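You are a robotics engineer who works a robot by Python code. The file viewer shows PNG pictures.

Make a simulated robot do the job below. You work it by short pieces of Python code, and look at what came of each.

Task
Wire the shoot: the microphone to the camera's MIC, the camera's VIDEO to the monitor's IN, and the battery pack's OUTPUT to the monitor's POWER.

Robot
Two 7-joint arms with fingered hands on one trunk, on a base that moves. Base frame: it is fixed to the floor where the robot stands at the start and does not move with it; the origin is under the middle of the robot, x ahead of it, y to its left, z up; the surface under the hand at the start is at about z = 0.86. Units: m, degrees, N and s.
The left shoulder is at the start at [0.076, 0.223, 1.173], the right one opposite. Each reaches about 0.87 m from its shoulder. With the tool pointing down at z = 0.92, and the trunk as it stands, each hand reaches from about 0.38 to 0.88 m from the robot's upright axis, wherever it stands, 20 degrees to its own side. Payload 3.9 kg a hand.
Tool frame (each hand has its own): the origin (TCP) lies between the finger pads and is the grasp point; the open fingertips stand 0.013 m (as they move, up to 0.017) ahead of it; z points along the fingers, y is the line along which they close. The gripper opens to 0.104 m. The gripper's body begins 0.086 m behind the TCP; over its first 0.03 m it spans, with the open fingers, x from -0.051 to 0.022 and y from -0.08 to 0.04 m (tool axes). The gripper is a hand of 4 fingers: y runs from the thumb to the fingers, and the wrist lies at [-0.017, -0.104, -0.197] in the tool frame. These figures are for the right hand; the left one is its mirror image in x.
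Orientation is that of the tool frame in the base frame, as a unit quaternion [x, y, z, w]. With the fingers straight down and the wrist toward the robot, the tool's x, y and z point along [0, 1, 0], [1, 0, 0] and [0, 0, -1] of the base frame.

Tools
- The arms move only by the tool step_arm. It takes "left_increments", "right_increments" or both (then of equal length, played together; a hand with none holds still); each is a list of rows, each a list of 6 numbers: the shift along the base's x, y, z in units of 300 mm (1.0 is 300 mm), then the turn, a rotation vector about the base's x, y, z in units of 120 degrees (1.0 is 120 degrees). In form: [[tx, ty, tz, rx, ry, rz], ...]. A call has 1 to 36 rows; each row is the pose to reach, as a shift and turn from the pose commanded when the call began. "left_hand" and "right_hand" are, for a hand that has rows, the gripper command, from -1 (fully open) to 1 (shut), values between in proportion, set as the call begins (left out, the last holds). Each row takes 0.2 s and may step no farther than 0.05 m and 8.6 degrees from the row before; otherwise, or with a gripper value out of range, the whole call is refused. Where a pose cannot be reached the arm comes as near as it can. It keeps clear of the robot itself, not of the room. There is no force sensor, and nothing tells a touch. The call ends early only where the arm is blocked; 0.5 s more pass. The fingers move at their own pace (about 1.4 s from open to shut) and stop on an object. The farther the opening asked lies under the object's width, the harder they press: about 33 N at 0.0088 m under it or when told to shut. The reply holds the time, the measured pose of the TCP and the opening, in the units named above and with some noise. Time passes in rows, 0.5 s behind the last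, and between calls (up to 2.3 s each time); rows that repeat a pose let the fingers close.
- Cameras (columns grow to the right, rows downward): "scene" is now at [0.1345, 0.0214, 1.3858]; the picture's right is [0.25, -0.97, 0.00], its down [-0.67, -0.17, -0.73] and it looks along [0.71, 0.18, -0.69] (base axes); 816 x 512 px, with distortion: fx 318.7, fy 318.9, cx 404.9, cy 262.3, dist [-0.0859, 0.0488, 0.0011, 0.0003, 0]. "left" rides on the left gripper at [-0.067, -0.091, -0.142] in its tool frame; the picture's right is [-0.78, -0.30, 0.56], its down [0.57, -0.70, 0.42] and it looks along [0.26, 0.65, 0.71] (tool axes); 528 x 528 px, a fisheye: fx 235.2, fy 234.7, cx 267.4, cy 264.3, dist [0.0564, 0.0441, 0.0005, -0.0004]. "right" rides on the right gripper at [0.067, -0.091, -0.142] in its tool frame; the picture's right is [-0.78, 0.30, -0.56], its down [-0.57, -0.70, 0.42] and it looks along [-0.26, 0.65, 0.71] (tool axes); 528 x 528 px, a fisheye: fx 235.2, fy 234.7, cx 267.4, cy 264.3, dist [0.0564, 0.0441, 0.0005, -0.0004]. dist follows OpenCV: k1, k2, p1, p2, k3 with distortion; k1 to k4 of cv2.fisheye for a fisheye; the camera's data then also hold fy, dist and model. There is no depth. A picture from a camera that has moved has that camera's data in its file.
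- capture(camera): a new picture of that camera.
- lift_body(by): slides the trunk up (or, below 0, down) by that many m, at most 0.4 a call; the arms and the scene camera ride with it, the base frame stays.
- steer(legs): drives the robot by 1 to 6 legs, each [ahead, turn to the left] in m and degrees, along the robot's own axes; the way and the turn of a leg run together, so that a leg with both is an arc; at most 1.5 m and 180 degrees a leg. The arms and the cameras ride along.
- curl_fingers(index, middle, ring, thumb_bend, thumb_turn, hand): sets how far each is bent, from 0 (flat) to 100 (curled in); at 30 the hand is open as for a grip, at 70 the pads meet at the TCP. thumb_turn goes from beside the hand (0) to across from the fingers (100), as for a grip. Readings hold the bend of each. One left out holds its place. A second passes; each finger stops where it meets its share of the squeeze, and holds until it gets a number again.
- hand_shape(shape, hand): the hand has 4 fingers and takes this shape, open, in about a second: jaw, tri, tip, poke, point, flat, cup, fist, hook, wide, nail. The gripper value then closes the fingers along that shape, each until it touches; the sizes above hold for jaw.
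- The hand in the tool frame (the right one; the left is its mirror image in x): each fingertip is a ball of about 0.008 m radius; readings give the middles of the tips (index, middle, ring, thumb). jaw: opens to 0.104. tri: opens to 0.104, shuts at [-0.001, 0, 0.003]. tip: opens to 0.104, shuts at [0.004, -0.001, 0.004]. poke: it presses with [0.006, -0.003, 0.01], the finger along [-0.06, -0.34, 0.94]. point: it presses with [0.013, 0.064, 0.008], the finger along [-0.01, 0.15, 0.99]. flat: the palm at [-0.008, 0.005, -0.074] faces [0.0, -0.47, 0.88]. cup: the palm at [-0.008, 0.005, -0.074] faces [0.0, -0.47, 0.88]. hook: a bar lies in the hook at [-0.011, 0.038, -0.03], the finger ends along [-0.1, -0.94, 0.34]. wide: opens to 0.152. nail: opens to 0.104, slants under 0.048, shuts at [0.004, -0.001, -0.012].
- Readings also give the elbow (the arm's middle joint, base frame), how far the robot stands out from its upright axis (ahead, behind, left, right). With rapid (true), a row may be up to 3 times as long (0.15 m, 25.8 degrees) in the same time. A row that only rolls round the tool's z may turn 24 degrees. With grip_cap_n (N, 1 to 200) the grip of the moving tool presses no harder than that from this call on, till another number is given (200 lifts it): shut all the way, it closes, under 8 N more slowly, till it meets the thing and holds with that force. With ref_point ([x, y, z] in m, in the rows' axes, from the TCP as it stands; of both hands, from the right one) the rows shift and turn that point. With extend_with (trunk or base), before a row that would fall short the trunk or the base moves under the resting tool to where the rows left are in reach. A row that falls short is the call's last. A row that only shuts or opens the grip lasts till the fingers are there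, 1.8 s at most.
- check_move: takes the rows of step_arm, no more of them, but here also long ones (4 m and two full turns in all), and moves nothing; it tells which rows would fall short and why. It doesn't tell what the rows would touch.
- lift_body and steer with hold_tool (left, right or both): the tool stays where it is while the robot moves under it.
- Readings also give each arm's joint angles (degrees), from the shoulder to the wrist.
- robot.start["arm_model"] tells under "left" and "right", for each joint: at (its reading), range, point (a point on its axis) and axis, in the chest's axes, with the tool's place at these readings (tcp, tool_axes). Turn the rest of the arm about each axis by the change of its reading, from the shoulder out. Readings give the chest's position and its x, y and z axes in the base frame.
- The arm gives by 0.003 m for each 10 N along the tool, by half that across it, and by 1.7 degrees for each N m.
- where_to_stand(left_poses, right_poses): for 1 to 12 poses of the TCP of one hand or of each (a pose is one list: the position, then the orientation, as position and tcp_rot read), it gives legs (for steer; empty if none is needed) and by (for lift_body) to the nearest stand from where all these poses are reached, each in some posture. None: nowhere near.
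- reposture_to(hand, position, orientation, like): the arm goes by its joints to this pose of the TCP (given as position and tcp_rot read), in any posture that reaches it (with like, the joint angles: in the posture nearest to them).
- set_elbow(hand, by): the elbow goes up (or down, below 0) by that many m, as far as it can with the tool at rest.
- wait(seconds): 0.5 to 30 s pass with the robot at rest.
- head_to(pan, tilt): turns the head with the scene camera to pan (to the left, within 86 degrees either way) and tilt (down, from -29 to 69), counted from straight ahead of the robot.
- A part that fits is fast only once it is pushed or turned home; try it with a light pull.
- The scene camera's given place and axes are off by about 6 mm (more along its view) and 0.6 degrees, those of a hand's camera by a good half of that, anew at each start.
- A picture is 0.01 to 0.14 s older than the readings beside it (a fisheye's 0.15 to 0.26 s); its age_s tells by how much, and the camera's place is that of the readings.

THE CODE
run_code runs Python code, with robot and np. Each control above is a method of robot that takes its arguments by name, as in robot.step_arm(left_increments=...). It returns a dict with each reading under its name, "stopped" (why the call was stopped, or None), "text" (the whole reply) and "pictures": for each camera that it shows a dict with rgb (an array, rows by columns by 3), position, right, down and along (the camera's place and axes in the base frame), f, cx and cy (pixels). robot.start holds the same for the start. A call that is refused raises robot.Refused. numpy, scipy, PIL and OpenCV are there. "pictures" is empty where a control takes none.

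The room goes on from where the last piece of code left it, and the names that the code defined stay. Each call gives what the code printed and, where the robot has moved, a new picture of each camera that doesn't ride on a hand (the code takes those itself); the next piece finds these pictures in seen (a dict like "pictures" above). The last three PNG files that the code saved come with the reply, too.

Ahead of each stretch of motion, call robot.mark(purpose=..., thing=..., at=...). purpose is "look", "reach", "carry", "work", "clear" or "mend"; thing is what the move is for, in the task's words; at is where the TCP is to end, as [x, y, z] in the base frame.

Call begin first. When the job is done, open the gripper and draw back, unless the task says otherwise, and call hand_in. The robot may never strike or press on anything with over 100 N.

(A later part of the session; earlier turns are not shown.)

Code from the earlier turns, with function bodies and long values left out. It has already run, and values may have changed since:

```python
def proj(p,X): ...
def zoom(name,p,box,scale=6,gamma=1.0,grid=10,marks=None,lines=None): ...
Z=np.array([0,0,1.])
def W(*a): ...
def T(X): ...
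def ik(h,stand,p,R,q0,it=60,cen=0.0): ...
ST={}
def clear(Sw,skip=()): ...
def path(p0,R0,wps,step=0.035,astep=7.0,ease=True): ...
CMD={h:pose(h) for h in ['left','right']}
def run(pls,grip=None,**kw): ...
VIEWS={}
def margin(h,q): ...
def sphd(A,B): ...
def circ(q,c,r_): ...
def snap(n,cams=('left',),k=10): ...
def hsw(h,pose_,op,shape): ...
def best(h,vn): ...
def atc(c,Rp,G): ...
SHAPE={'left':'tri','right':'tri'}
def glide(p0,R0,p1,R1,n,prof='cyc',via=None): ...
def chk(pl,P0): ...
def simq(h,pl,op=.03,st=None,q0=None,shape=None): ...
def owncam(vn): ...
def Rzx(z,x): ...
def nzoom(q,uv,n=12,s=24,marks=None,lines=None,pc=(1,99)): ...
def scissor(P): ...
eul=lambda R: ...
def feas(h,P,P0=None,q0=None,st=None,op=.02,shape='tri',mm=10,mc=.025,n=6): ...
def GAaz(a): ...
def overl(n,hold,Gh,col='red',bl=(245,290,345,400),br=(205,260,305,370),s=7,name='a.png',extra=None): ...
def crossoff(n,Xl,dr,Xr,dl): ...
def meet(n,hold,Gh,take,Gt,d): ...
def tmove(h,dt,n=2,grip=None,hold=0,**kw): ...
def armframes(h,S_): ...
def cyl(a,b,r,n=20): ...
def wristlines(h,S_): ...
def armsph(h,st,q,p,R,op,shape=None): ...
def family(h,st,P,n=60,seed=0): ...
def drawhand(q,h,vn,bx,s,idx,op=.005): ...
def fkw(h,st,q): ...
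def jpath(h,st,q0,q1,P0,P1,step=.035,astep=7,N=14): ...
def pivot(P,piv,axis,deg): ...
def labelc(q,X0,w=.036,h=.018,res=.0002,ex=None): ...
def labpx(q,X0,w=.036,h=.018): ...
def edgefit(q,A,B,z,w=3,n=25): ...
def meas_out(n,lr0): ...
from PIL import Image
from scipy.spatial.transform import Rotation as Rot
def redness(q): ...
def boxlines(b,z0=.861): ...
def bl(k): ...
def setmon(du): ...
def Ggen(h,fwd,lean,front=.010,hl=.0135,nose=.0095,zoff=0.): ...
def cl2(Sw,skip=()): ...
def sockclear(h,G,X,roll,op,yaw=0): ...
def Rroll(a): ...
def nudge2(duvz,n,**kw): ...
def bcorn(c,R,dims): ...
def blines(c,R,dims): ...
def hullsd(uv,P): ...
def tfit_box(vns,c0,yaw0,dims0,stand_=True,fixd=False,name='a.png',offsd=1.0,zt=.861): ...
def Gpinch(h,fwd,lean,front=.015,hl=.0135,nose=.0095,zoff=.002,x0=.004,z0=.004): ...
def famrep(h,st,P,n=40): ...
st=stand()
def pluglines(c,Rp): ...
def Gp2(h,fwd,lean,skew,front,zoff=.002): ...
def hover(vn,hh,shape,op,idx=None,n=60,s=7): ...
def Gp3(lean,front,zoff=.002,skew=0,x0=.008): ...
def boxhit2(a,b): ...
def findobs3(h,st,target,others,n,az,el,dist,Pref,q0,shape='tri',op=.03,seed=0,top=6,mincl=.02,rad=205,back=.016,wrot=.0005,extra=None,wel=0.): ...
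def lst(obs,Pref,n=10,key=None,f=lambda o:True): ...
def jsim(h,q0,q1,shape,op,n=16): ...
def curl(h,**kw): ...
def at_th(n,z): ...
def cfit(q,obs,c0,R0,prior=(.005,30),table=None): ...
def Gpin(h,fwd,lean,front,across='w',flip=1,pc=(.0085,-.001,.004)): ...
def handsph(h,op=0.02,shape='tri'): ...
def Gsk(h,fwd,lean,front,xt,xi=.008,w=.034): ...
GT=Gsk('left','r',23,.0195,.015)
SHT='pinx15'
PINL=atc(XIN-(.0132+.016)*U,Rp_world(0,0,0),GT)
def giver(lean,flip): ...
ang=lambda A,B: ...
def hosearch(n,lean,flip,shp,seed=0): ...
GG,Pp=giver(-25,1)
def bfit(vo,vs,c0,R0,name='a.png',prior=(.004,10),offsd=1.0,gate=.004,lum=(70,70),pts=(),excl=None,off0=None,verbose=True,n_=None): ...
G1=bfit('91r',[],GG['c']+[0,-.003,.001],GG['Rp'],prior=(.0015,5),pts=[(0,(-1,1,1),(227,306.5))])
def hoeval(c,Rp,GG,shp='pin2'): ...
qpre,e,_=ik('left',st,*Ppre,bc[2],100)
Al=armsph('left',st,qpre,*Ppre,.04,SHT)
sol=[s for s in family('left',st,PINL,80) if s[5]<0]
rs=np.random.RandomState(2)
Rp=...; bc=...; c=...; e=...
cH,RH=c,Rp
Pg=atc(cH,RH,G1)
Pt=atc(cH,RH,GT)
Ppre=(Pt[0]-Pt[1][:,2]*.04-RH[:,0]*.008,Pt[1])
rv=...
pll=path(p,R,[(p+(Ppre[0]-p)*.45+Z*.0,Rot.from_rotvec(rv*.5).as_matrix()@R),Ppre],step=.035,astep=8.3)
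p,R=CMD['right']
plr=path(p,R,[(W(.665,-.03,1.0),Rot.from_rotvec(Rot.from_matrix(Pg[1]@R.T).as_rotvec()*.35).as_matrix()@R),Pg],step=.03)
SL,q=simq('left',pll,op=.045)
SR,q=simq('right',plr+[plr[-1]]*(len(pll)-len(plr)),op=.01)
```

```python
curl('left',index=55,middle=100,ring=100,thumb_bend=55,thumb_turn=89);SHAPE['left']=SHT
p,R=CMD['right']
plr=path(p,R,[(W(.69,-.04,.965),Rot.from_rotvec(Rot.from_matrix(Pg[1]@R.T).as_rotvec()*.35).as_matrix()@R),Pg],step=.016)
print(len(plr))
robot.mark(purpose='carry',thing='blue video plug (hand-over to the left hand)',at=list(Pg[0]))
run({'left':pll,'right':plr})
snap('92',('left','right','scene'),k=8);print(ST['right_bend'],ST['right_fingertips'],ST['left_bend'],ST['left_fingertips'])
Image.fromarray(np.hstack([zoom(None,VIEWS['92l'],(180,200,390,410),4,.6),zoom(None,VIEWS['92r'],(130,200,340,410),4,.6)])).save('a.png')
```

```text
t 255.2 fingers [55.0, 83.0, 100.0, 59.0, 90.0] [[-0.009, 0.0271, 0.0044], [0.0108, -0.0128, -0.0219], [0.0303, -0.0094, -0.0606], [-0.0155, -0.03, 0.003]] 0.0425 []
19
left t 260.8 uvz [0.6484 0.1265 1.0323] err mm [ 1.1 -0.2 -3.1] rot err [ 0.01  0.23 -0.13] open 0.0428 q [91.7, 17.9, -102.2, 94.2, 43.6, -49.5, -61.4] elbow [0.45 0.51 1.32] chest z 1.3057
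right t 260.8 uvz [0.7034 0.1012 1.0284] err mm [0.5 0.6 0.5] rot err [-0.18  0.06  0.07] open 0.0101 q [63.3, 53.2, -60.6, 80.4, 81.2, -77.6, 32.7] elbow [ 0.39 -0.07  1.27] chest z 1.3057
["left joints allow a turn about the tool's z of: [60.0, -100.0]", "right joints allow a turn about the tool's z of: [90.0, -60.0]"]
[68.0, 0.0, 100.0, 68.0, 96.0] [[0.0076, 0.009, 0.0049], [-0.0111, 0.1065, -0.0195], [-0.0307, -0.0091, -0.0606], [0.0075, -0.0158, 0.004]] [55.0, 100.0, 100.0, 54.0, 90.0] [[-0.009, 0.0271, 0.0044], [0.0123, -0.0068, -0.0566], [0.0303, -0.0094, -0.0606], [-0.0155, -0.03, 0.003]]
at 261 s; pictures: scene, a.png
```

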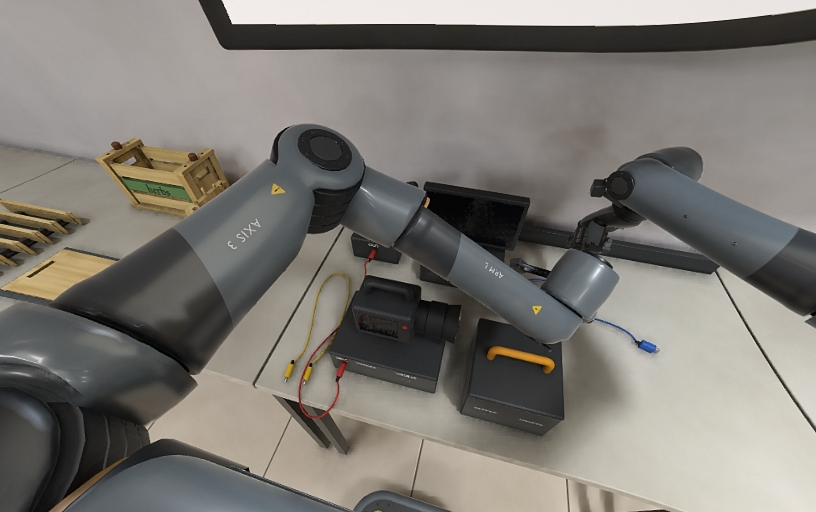

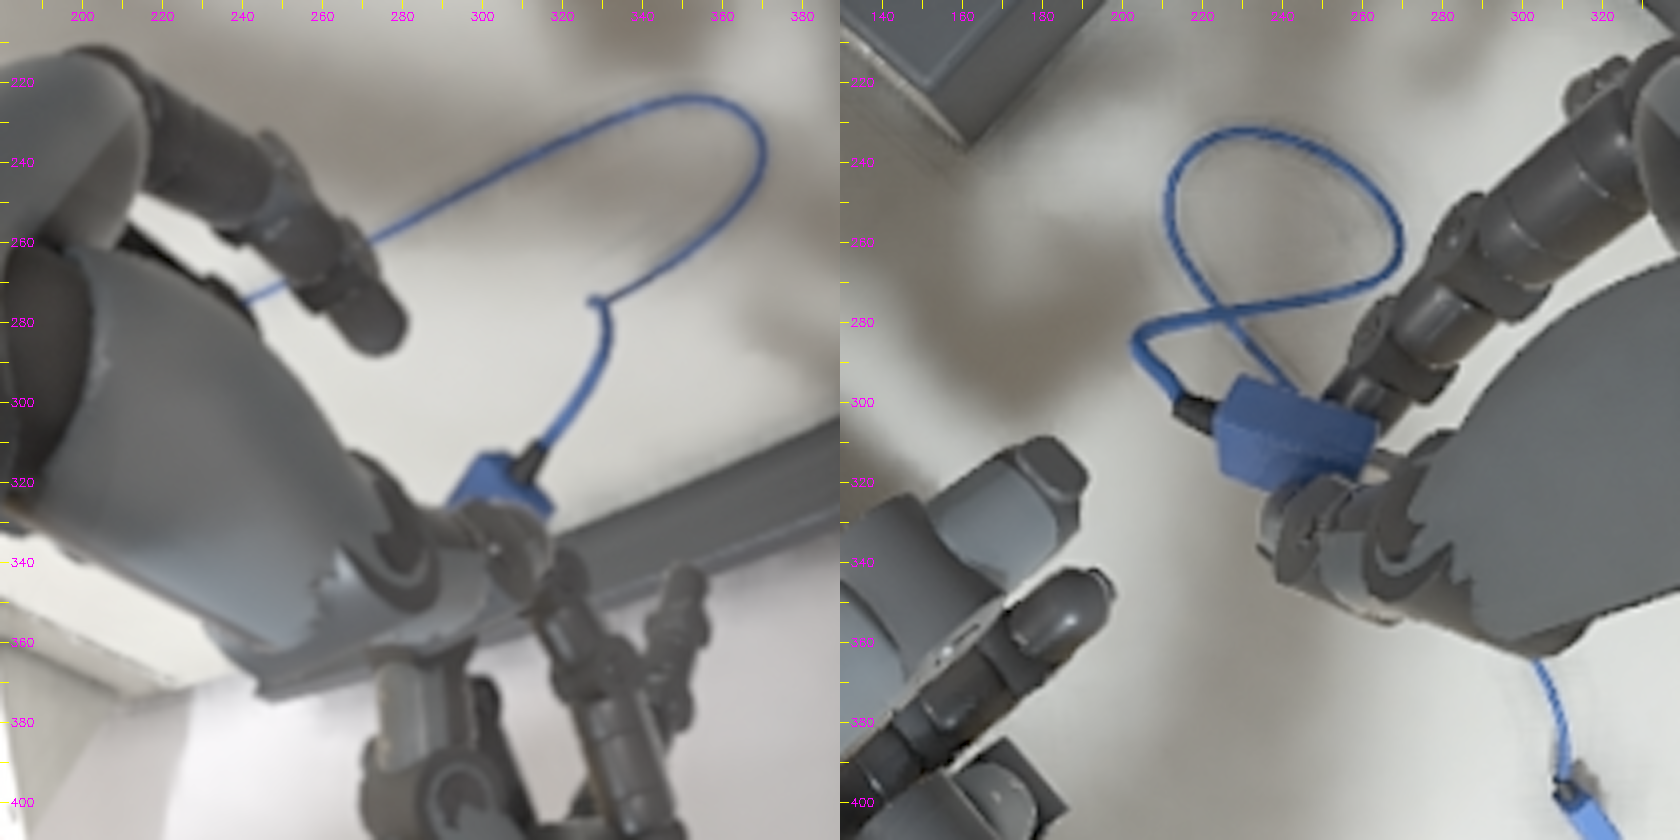

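```python
G1=bfit('92r',[],G1['c'],G1['Rp'],prior=(.001,6),name='b.png',lum=(80,))
def rel(n,hold,Gh,dl=np.zeros(3),name='a.png',bl=(265,280,345,360),br=(165,280,275,370)):
    """draw the held plug and all fingertips in both hand cameras; dl = correction of the other hand's place (world)"""
    ims=[];oth='left' if hold=='right' else 'right';Pz={h:best(h,n+h[0]) for h in('left','right')};Pz[oth]=(Pz[oth][0]+dl,Pz[oth][1])
    for h,bx in(('left',bl),('right',br)):
        q=owncam(n+h[0]);t,R=Pz[h];tf=lambda hh,X:(X@Pz[hh][1].T+Pz[hh][0]-t)@R
        Ls=[proj(q,tf(hold,l)) for l in pluglines(Gh['c'],Gh['Rp'])+[np.array([Gh['c']-Gh['Rp'][:,0]*s for s in(.0132,.0232)])]]
        for hh in('left','right'):
            for k,x in enumerate(VIEWS[n+h[0]]['ST'][hh+'_fingertips']):
                if x[2]>-.03: Ls.append(circ(q,tf(hh,np.array(x)),.008))
        ims.append(zoom(None,q,bx,810//(bx[3]-bx[1]),.6,lines=Ls,grid=5))
    hh=min(len(i) for i in ims);Image.fromarray(np.hstack([i[:hh] for i in ims])).save(name);return Pz
Pz=rel('92','right',G1)
```

```text
c [14.1 -2.6  8.1] moved (plug axes) [-0.4 -0.2 -1.6] turned [-14.4  -0.5  -2.2] off [] | world [0.6959 0.1149 1.0237] yaw,roll,pitch [-73.5 -46.8  18.4]
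at 261 s; pictures: b.png, a.png
```

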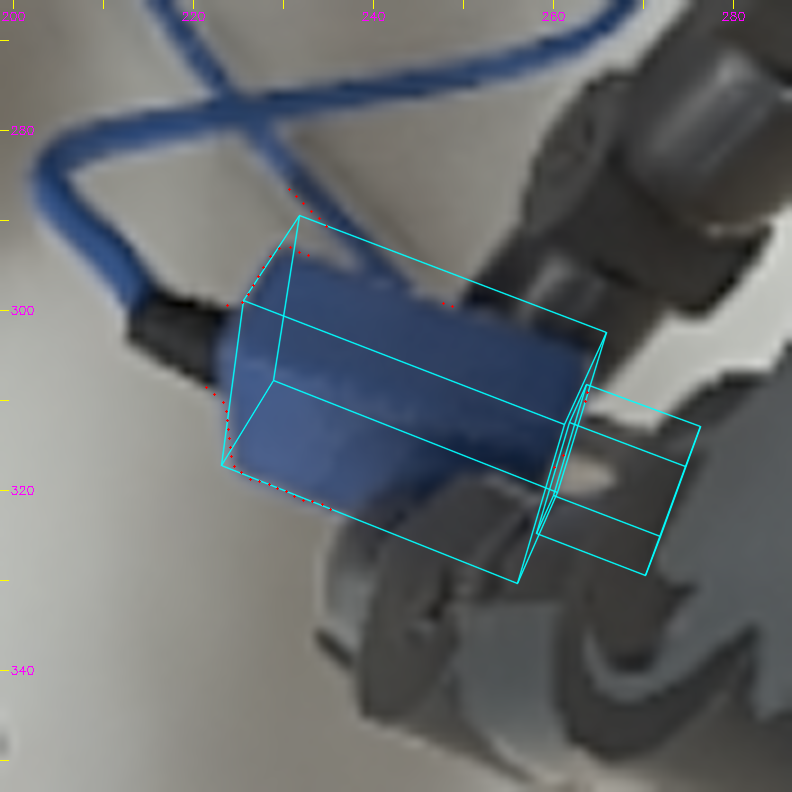

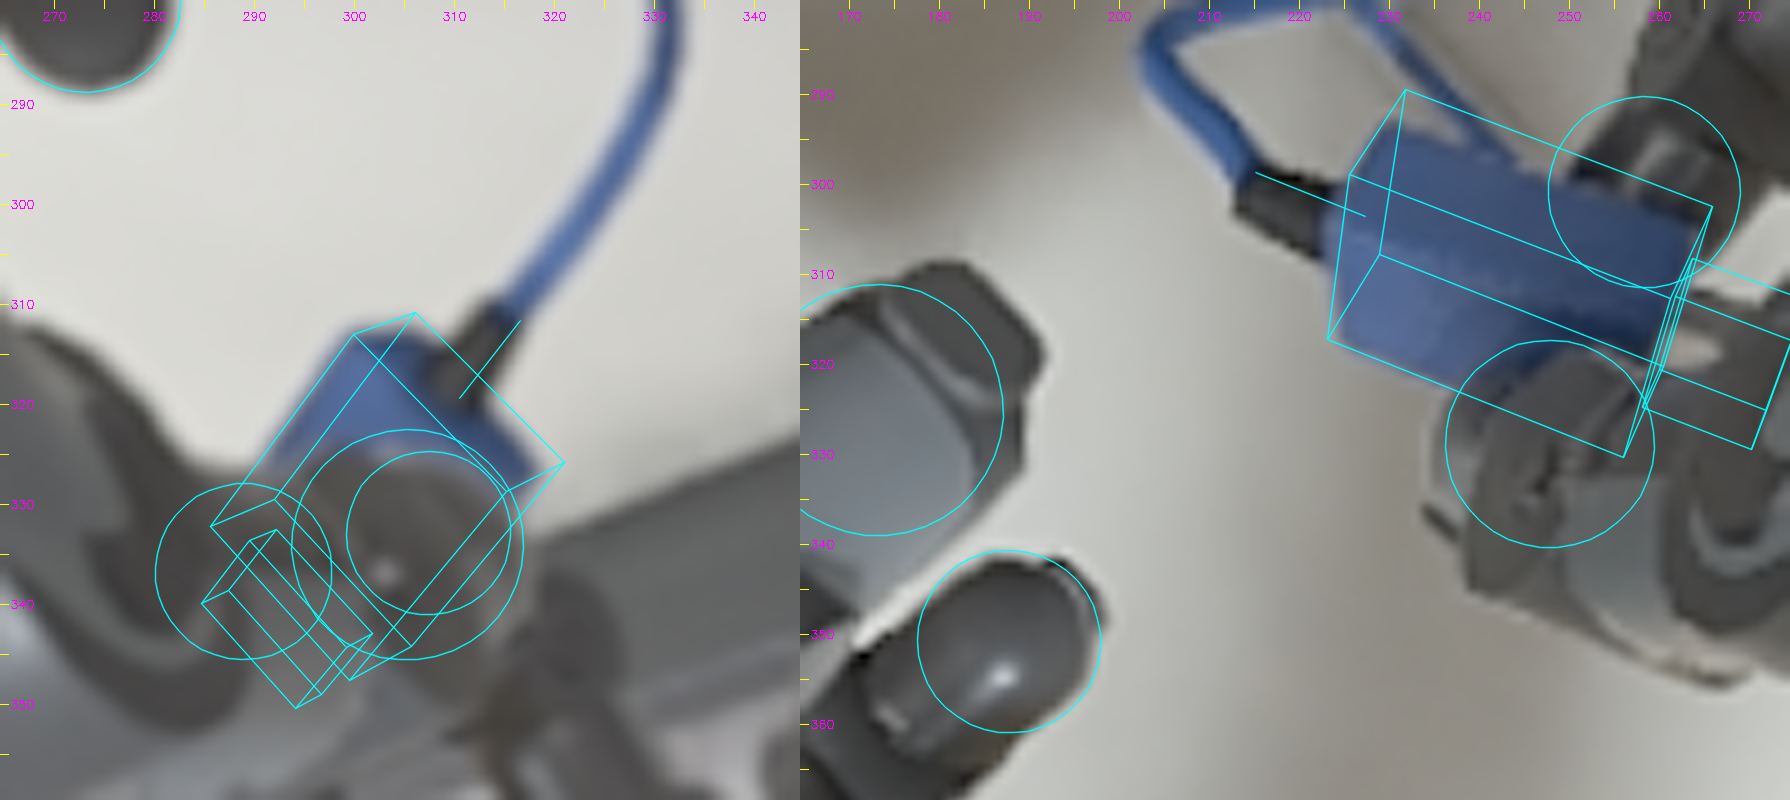

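```python
G1=bfit('91r',[],GG['c']+[0,-.003,.001],GG['Rp'],prior=(.0015,5),pts=[(0,(-1,1,1),(227,306.5))],name=None)
ex=lambda i,P:((P[:,1]<292.5)|((P[:,0]>234)&(P[:,0]<246)&(P[:,1]<300))|(P[:,0]<222.3)) if i==0 else (P[:,1]<311.5)|((P[:,0]>308)&(P[:,1]<320))
G1=bfit('92r',['92l'],G1['c'],G1['Rp'],prior=(.0008,4),name='b.png',lum=(80,120),excl=ex,gate=.002,offsd=2.)
Pz=rel('92','right',G1)
```

```text
c [13.9 -4.2  7.8] moved (plug axes) [ 1.1 -0.3  0.2] turned [ 0.8 -1.4  4.4] off [] | world [ 0.6857 -0.1174  0.8999] yaw,roll,pitch [-101.8  -90.8    4.4]
c [14.  -4.3  7.7] moved (plug axes) [-0.1  0.1  0.1] turned [ 0.2 -1.3  1. ] off [0.4 0.2] | world [0.6947 0.1146 1.0248] yaw,roll,pitch [-72.4 -61.   21.4]
at 261 s; pictures: b.png, a.png
```

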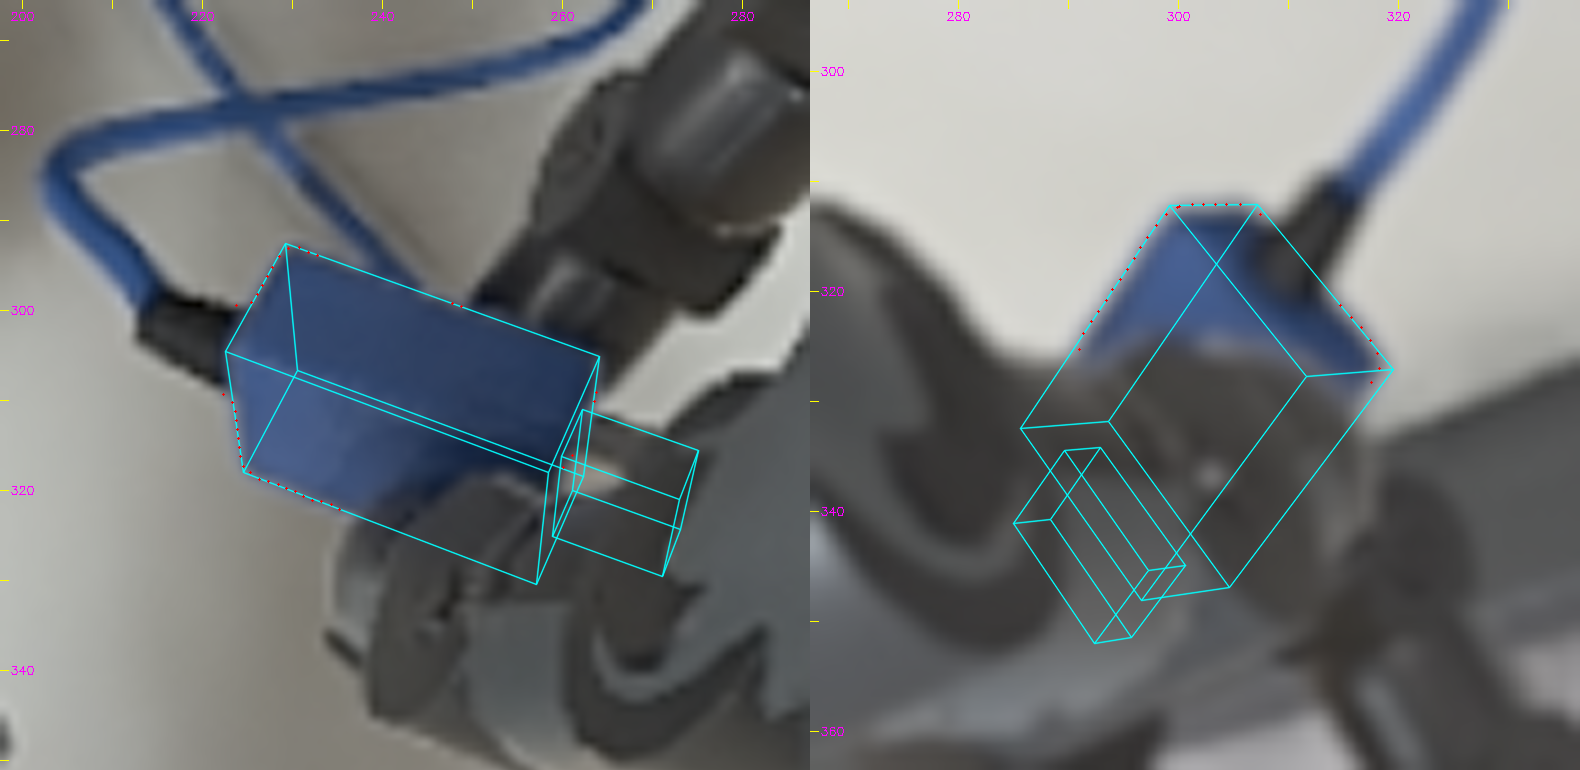

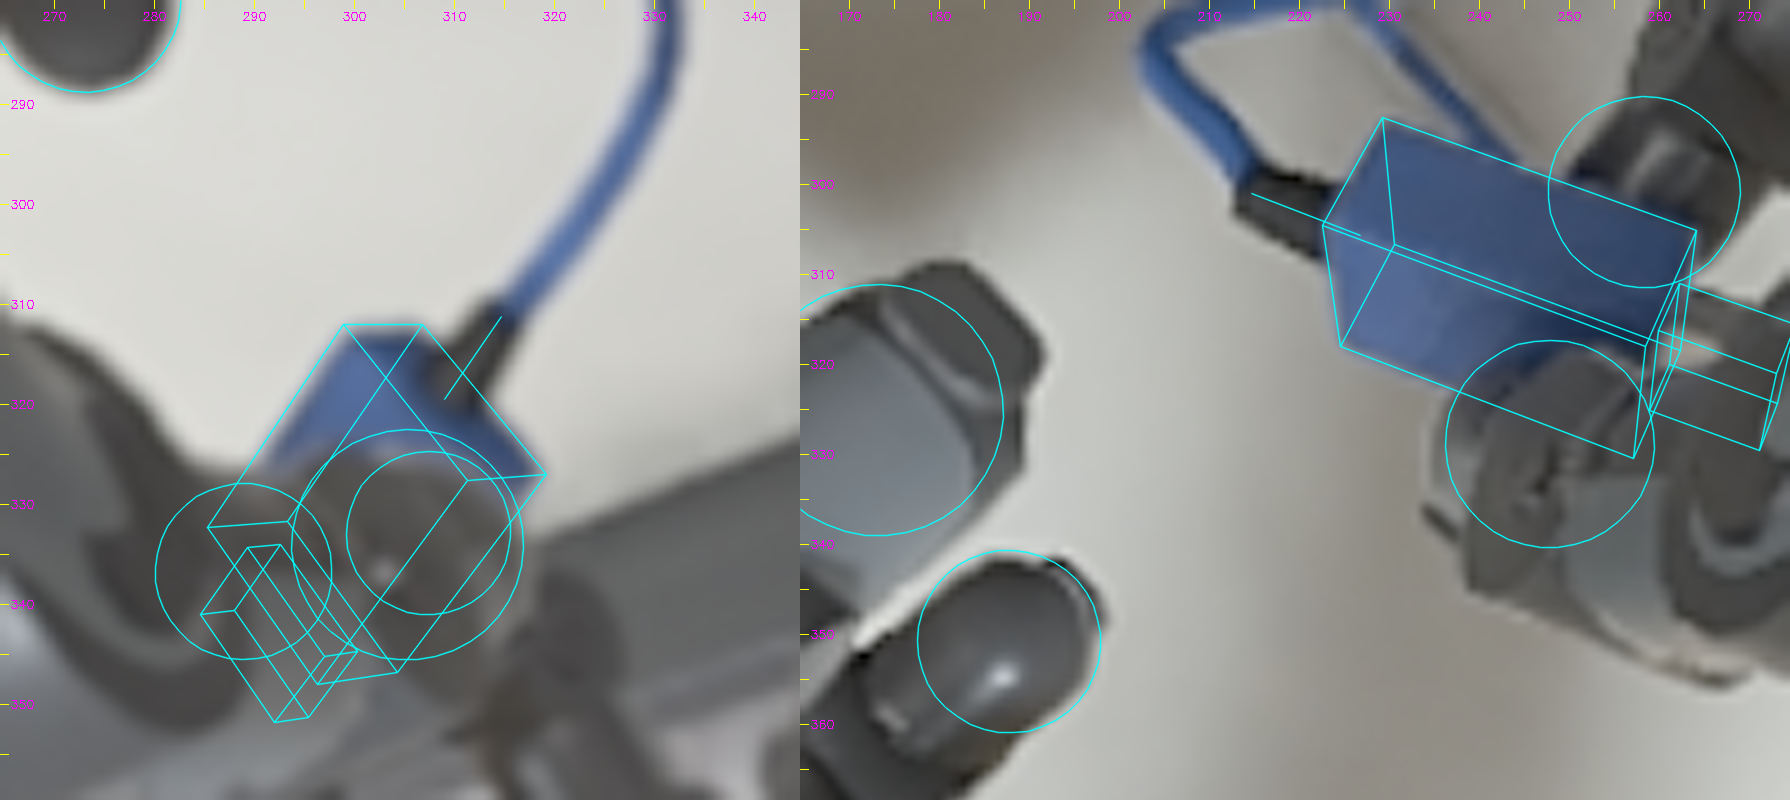

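```python
GT=Gsk('left','r',23,.020,.015)
tr,Rr=Pz['right'];tl,Rl=Pz['left'];Ptg=atc(tr+Rr@G1['c'],Rr@G1['Rp'],GT)
p,R=CMD['left'];p1=p+(Ptg[0]-tl);R1=Ptg[1]@Rl.T@R
print(T(p1-p),ang(R1,R),[round(float(sphd(hsw('right',(tr,Rr),.009,'pin2'),hsw('left',Ptg,op,SHT))),4) for op in(.018,.041)])
robot.mark(purpose='reach',thing='blue video plug (take it across its width)',at=list(p1))
run({'left':glide(p,R,p1,R1,5,'trap')},grip_cap_n=30)
snap('93',('left','right'),k=8)
Pz=rel('93','right',G1,bl=(250,265,330,355),br=(195,265,285,355))
tl,Rl=Pz['left'];tr,Rr=Pz['right'];cw,Rw=tr+Rr@G1['c'],Rr@G1['Rp']
for i in(0,3): print((Rw.T@(tl+Rl@np.array(ST['left_fingertips'][i])-cw)*1e3).round(1),(Rw.T@(tr+Rr@np.array(ST['right_fingertips'][i])-cw)*1e3).round(1))
```

```text
[ 0.0393623  -0.01588593 -0.00739799] 1.818944535732351 [0.0054, 0.0119]
left t 262.3 uvz [0.6868 0.1114 1.0268] err mm [ 0.1  0.6 -1.3] rot err [-0.28  0.27 -0.02] open 0.0428 q [90.1, 13.8, -102.4, 83.4, 44.8, -43.7, -65.5] elbow [0.45 0.49 1.31] chest z 1.3057
["left joints allow a turn about the tool's z of: [50.0, -90.0]"]
[ -9.7 -27.5  -1.7] [  6.3  -1.  -13.6]
[-5.6 29.8  1.6] [ 8.   0.1 11.1]
at 262 s; pictures: scene, a.png
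```

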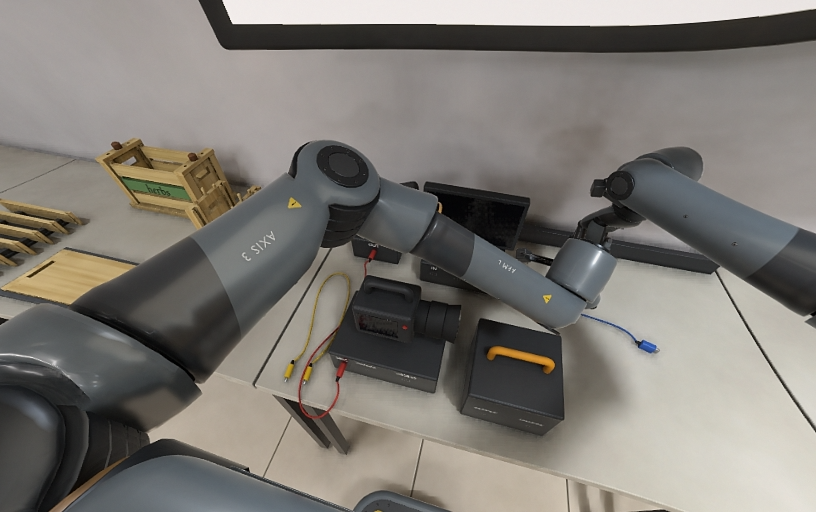

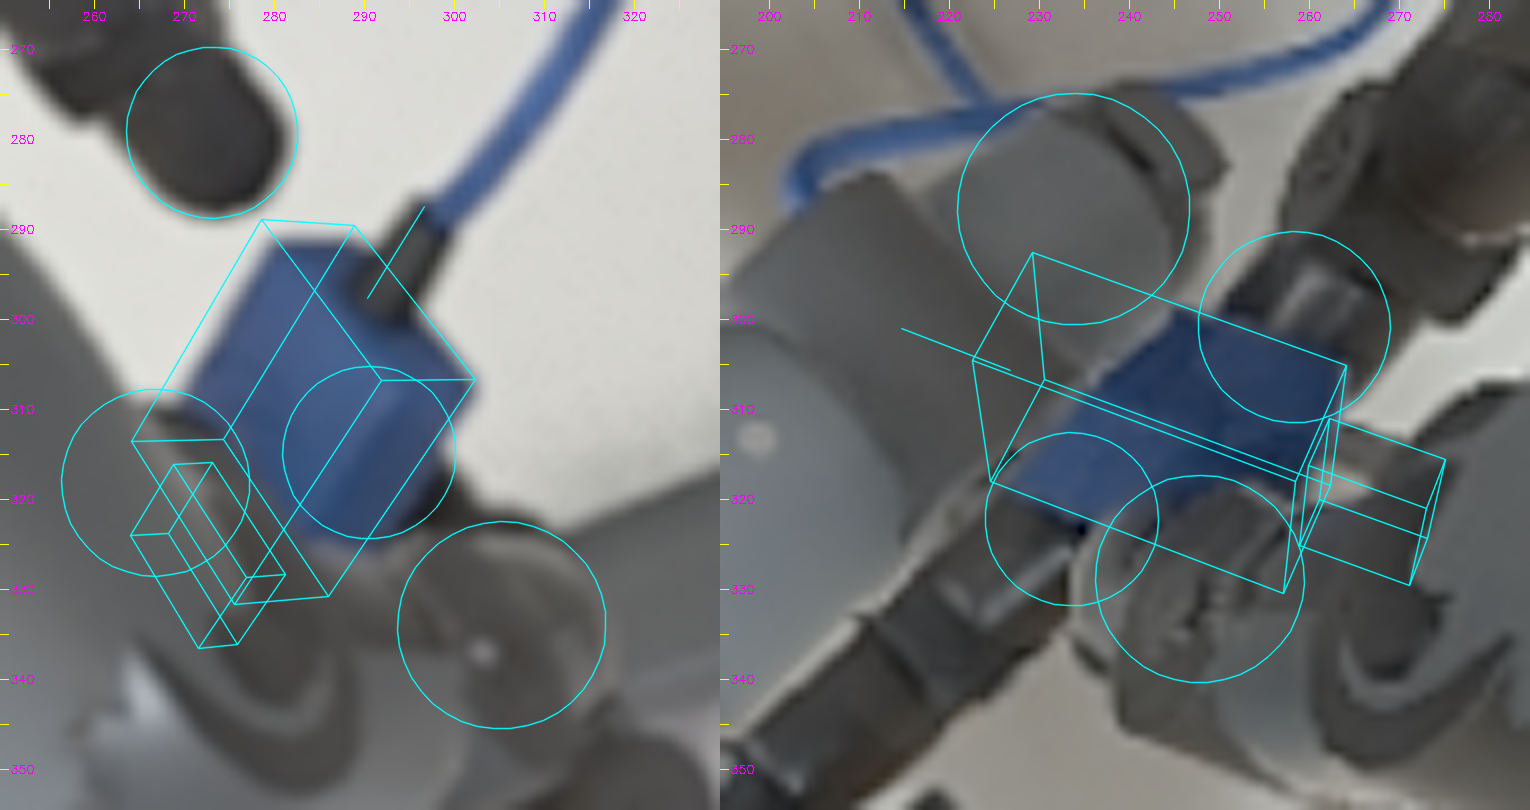

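```python
curl('left',index=70,thumb_bend=70)
snap('94',('left','right'),k=8);print(ST['right_fingertips'])
Pz=rel('94','right',G1,bl=(250,265,330,355),br=(195,265,285,355))
tl,Rl=Pz['left'];tr,Rr=Pz['right'];cw,Rw=tr+Rr@G1['c'],Rr@G1['Rp']
for i in(0,3): print((Rw.T@(tl+Rl@np.array(ST['left_fingertips'][i])-cw)*1e3).round(1),(Rw.T@(tr+Rr@np.array(ST['right_fingertips'][i])-cw)*1e3).round(1))
```

```text
t 263.4 fingers [55.0, 100.0, 100.0, 71.0, 92.0] [[-0.0088, 0.0224, 0.0076], [0.0123, -0.0068, -0.0566], [0.0303, -0.0094, -0.0606], [-0.0146, -0.0085, 0.0032]] 0.0164 []
[[0.0086, 0.0092, 0.004], [-0.0111, 0.1065, -0.0195], [-0.0307, -0.0091, -0.0606], [0.0075, -0.0158, 0.004]]
[ -7.5 -22.   -4.4] [  5.9   0.3 -13.8]
[-8.8  9.4 -0.1] [ 8.   0.1 11.1]
at 263 s; pictures: scene, a.png
```

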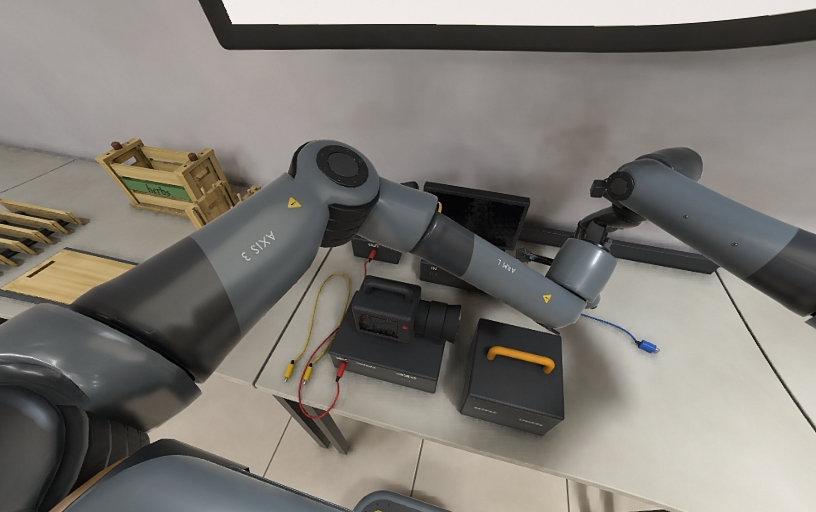

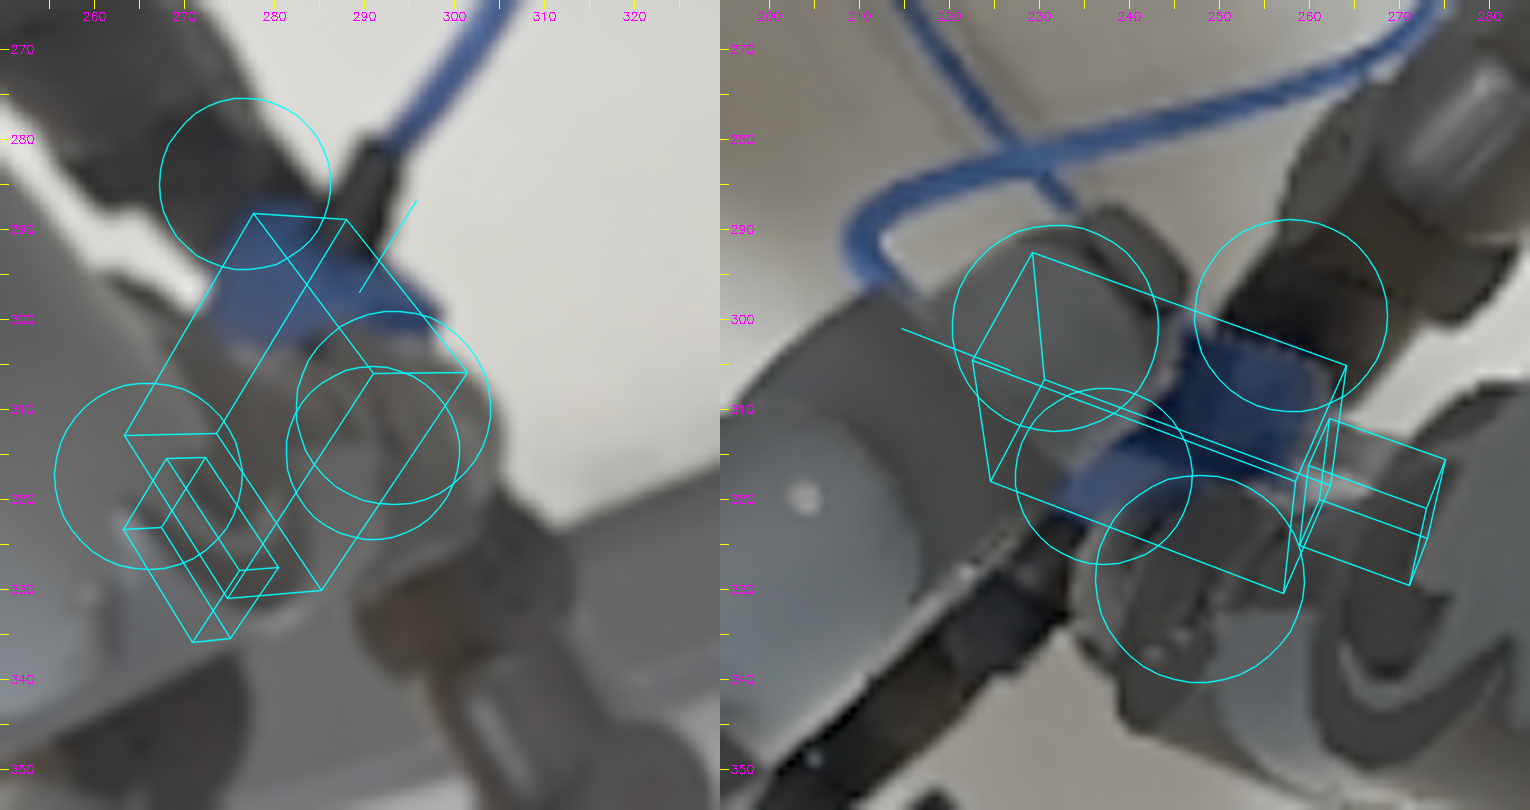

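```python
snap('94',('left','right'),k=10)
A=nzoom(VIEWS['94l'],(286,296),n=25,s=16,pc=(.5,90));B=nzoom(VIEWS['94r'],(248,310),n=25,s=16,pc=(.5,90))
Image.fromarray(np.hstack([A,B])).save('b.png')
piv=np.array([.008,-.0033,.0045])
def turned(G,a):
    Rr_=Rot.from_rotvec(G['Rp'][:,2]*np.radians(a)).as_matrix();G2=dict(G);G2['c']=piv+Rr_@(G['c']-piv);G2['Rp']=Rr_@G['Rp'];return G2
G2=turned(G1,22)
Pz=rel('94','right',G2,bl=(250,265,330,355),br=(195,265,285,355))
tl,Rl=Pz['left'];tr,Rr=Pz['right'];cw,Rw=tr+Rr@G2['c'],Rr@G2['Rp']
for i in(0,3): print((Rw.T@(tl+Rl@np.array(ST['left_fingertips'][i])-cw)*1e3).round(1),(Rw.T@(tr+Rr@np.array(ST['right_fingertips'][i])-cw)*1e3).round(1))
```

```text
[-14.6 -15.1  -4.4] [  6.2   0.6 -13.8]
[-4.  14.6 -0.1] [ 8.1 -0.4 11.1]
at 263 s; pictures: b.png, a.png
```

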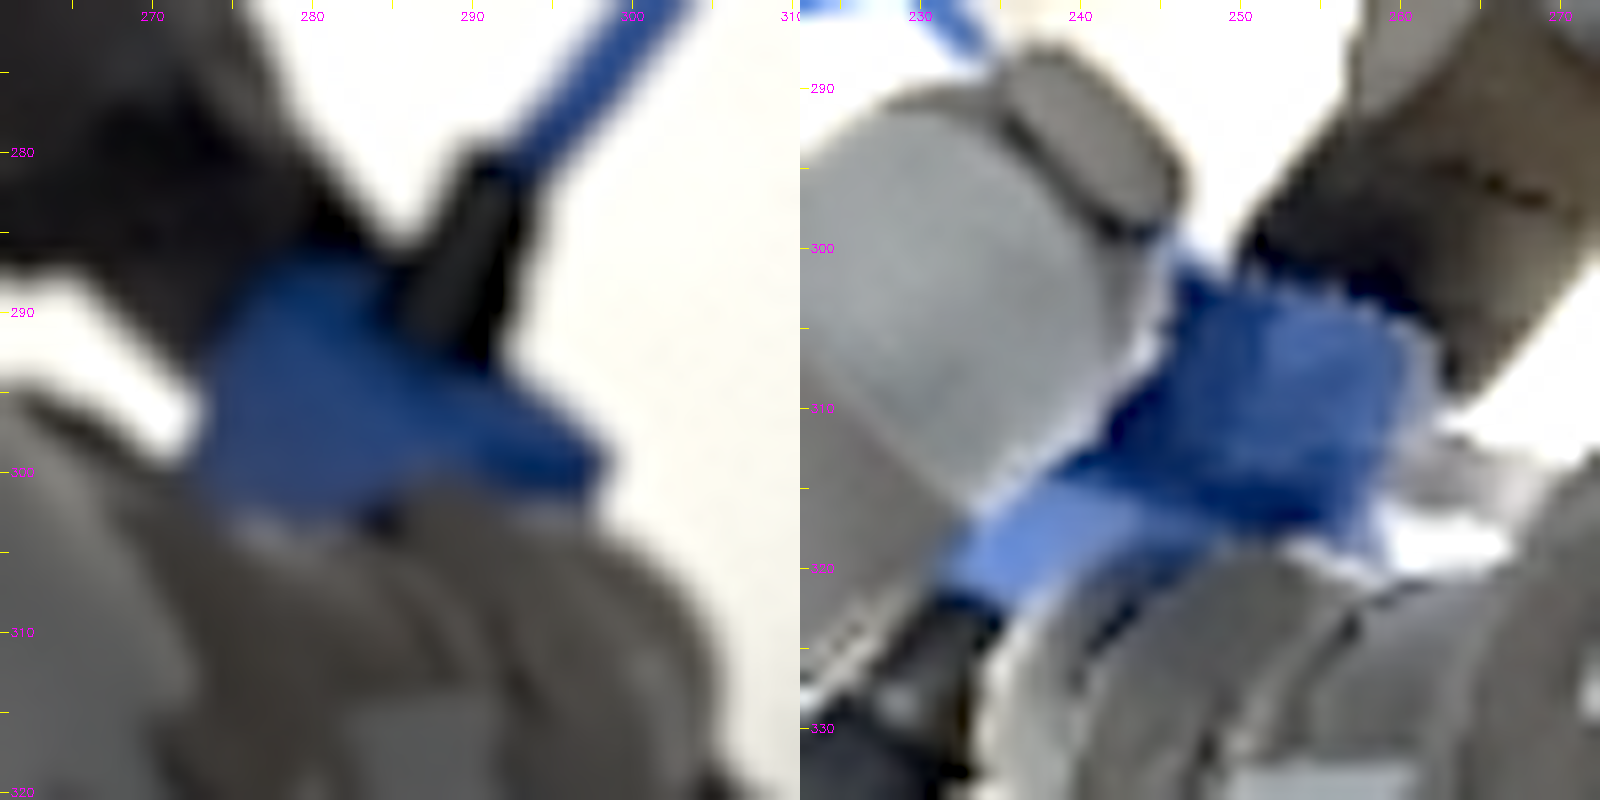

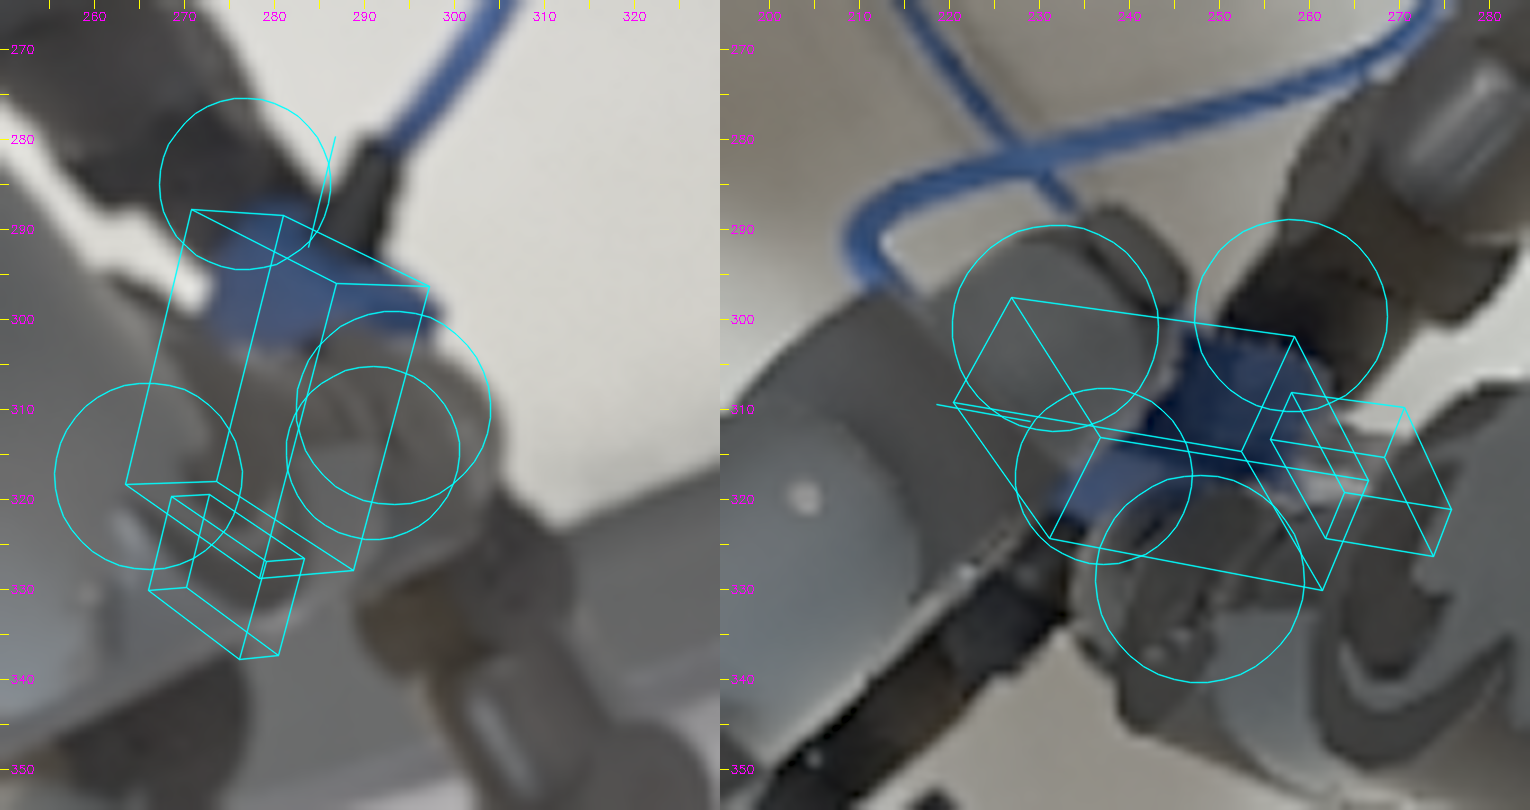

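```python
robot.mark(purpose='mend',thing='blue video plug (take it again, centred)',at=list(CMD['left'][0]))
curl('left',index=54,thumb_bend=58)
snap('95',('left','right'),k=10);print(ST['right_fingertips'])
G2=turned(G1,13)
Pz=rel('95','right',G2,bl=(250,265,330,355),br=(195,265,285,355))
A=nzoom(VIEWS['95l'],(286,300),n=25,s=16,pc=(.5,90));B=nzoom(VIEWS['95r'],(248,310),n=25,s=16,pc=(.5,90))
Image.fromarray(np.hstack([A,B])).save('b.png')
```

```text
t 264.7 fingers [49.0, 100.0, 100.0, 53.0, 90.0] [[-0.0102, 0.0332, 0.0056], [0.0123, -0.0068, -0.0566], [0.0303, -0.0094, -0.0606], [-0.0151, -0.0283, 0.0024]] 0.0467 []
[[0.0086, 0.0092, 0.004], [-0.0111, 0.1065, -0.0195], [-0.0307, -0.0091, -0.0606], [0.0075, -0.0158, 0.004]]
at 265 s; pictures: scene, a.png, b.png
```

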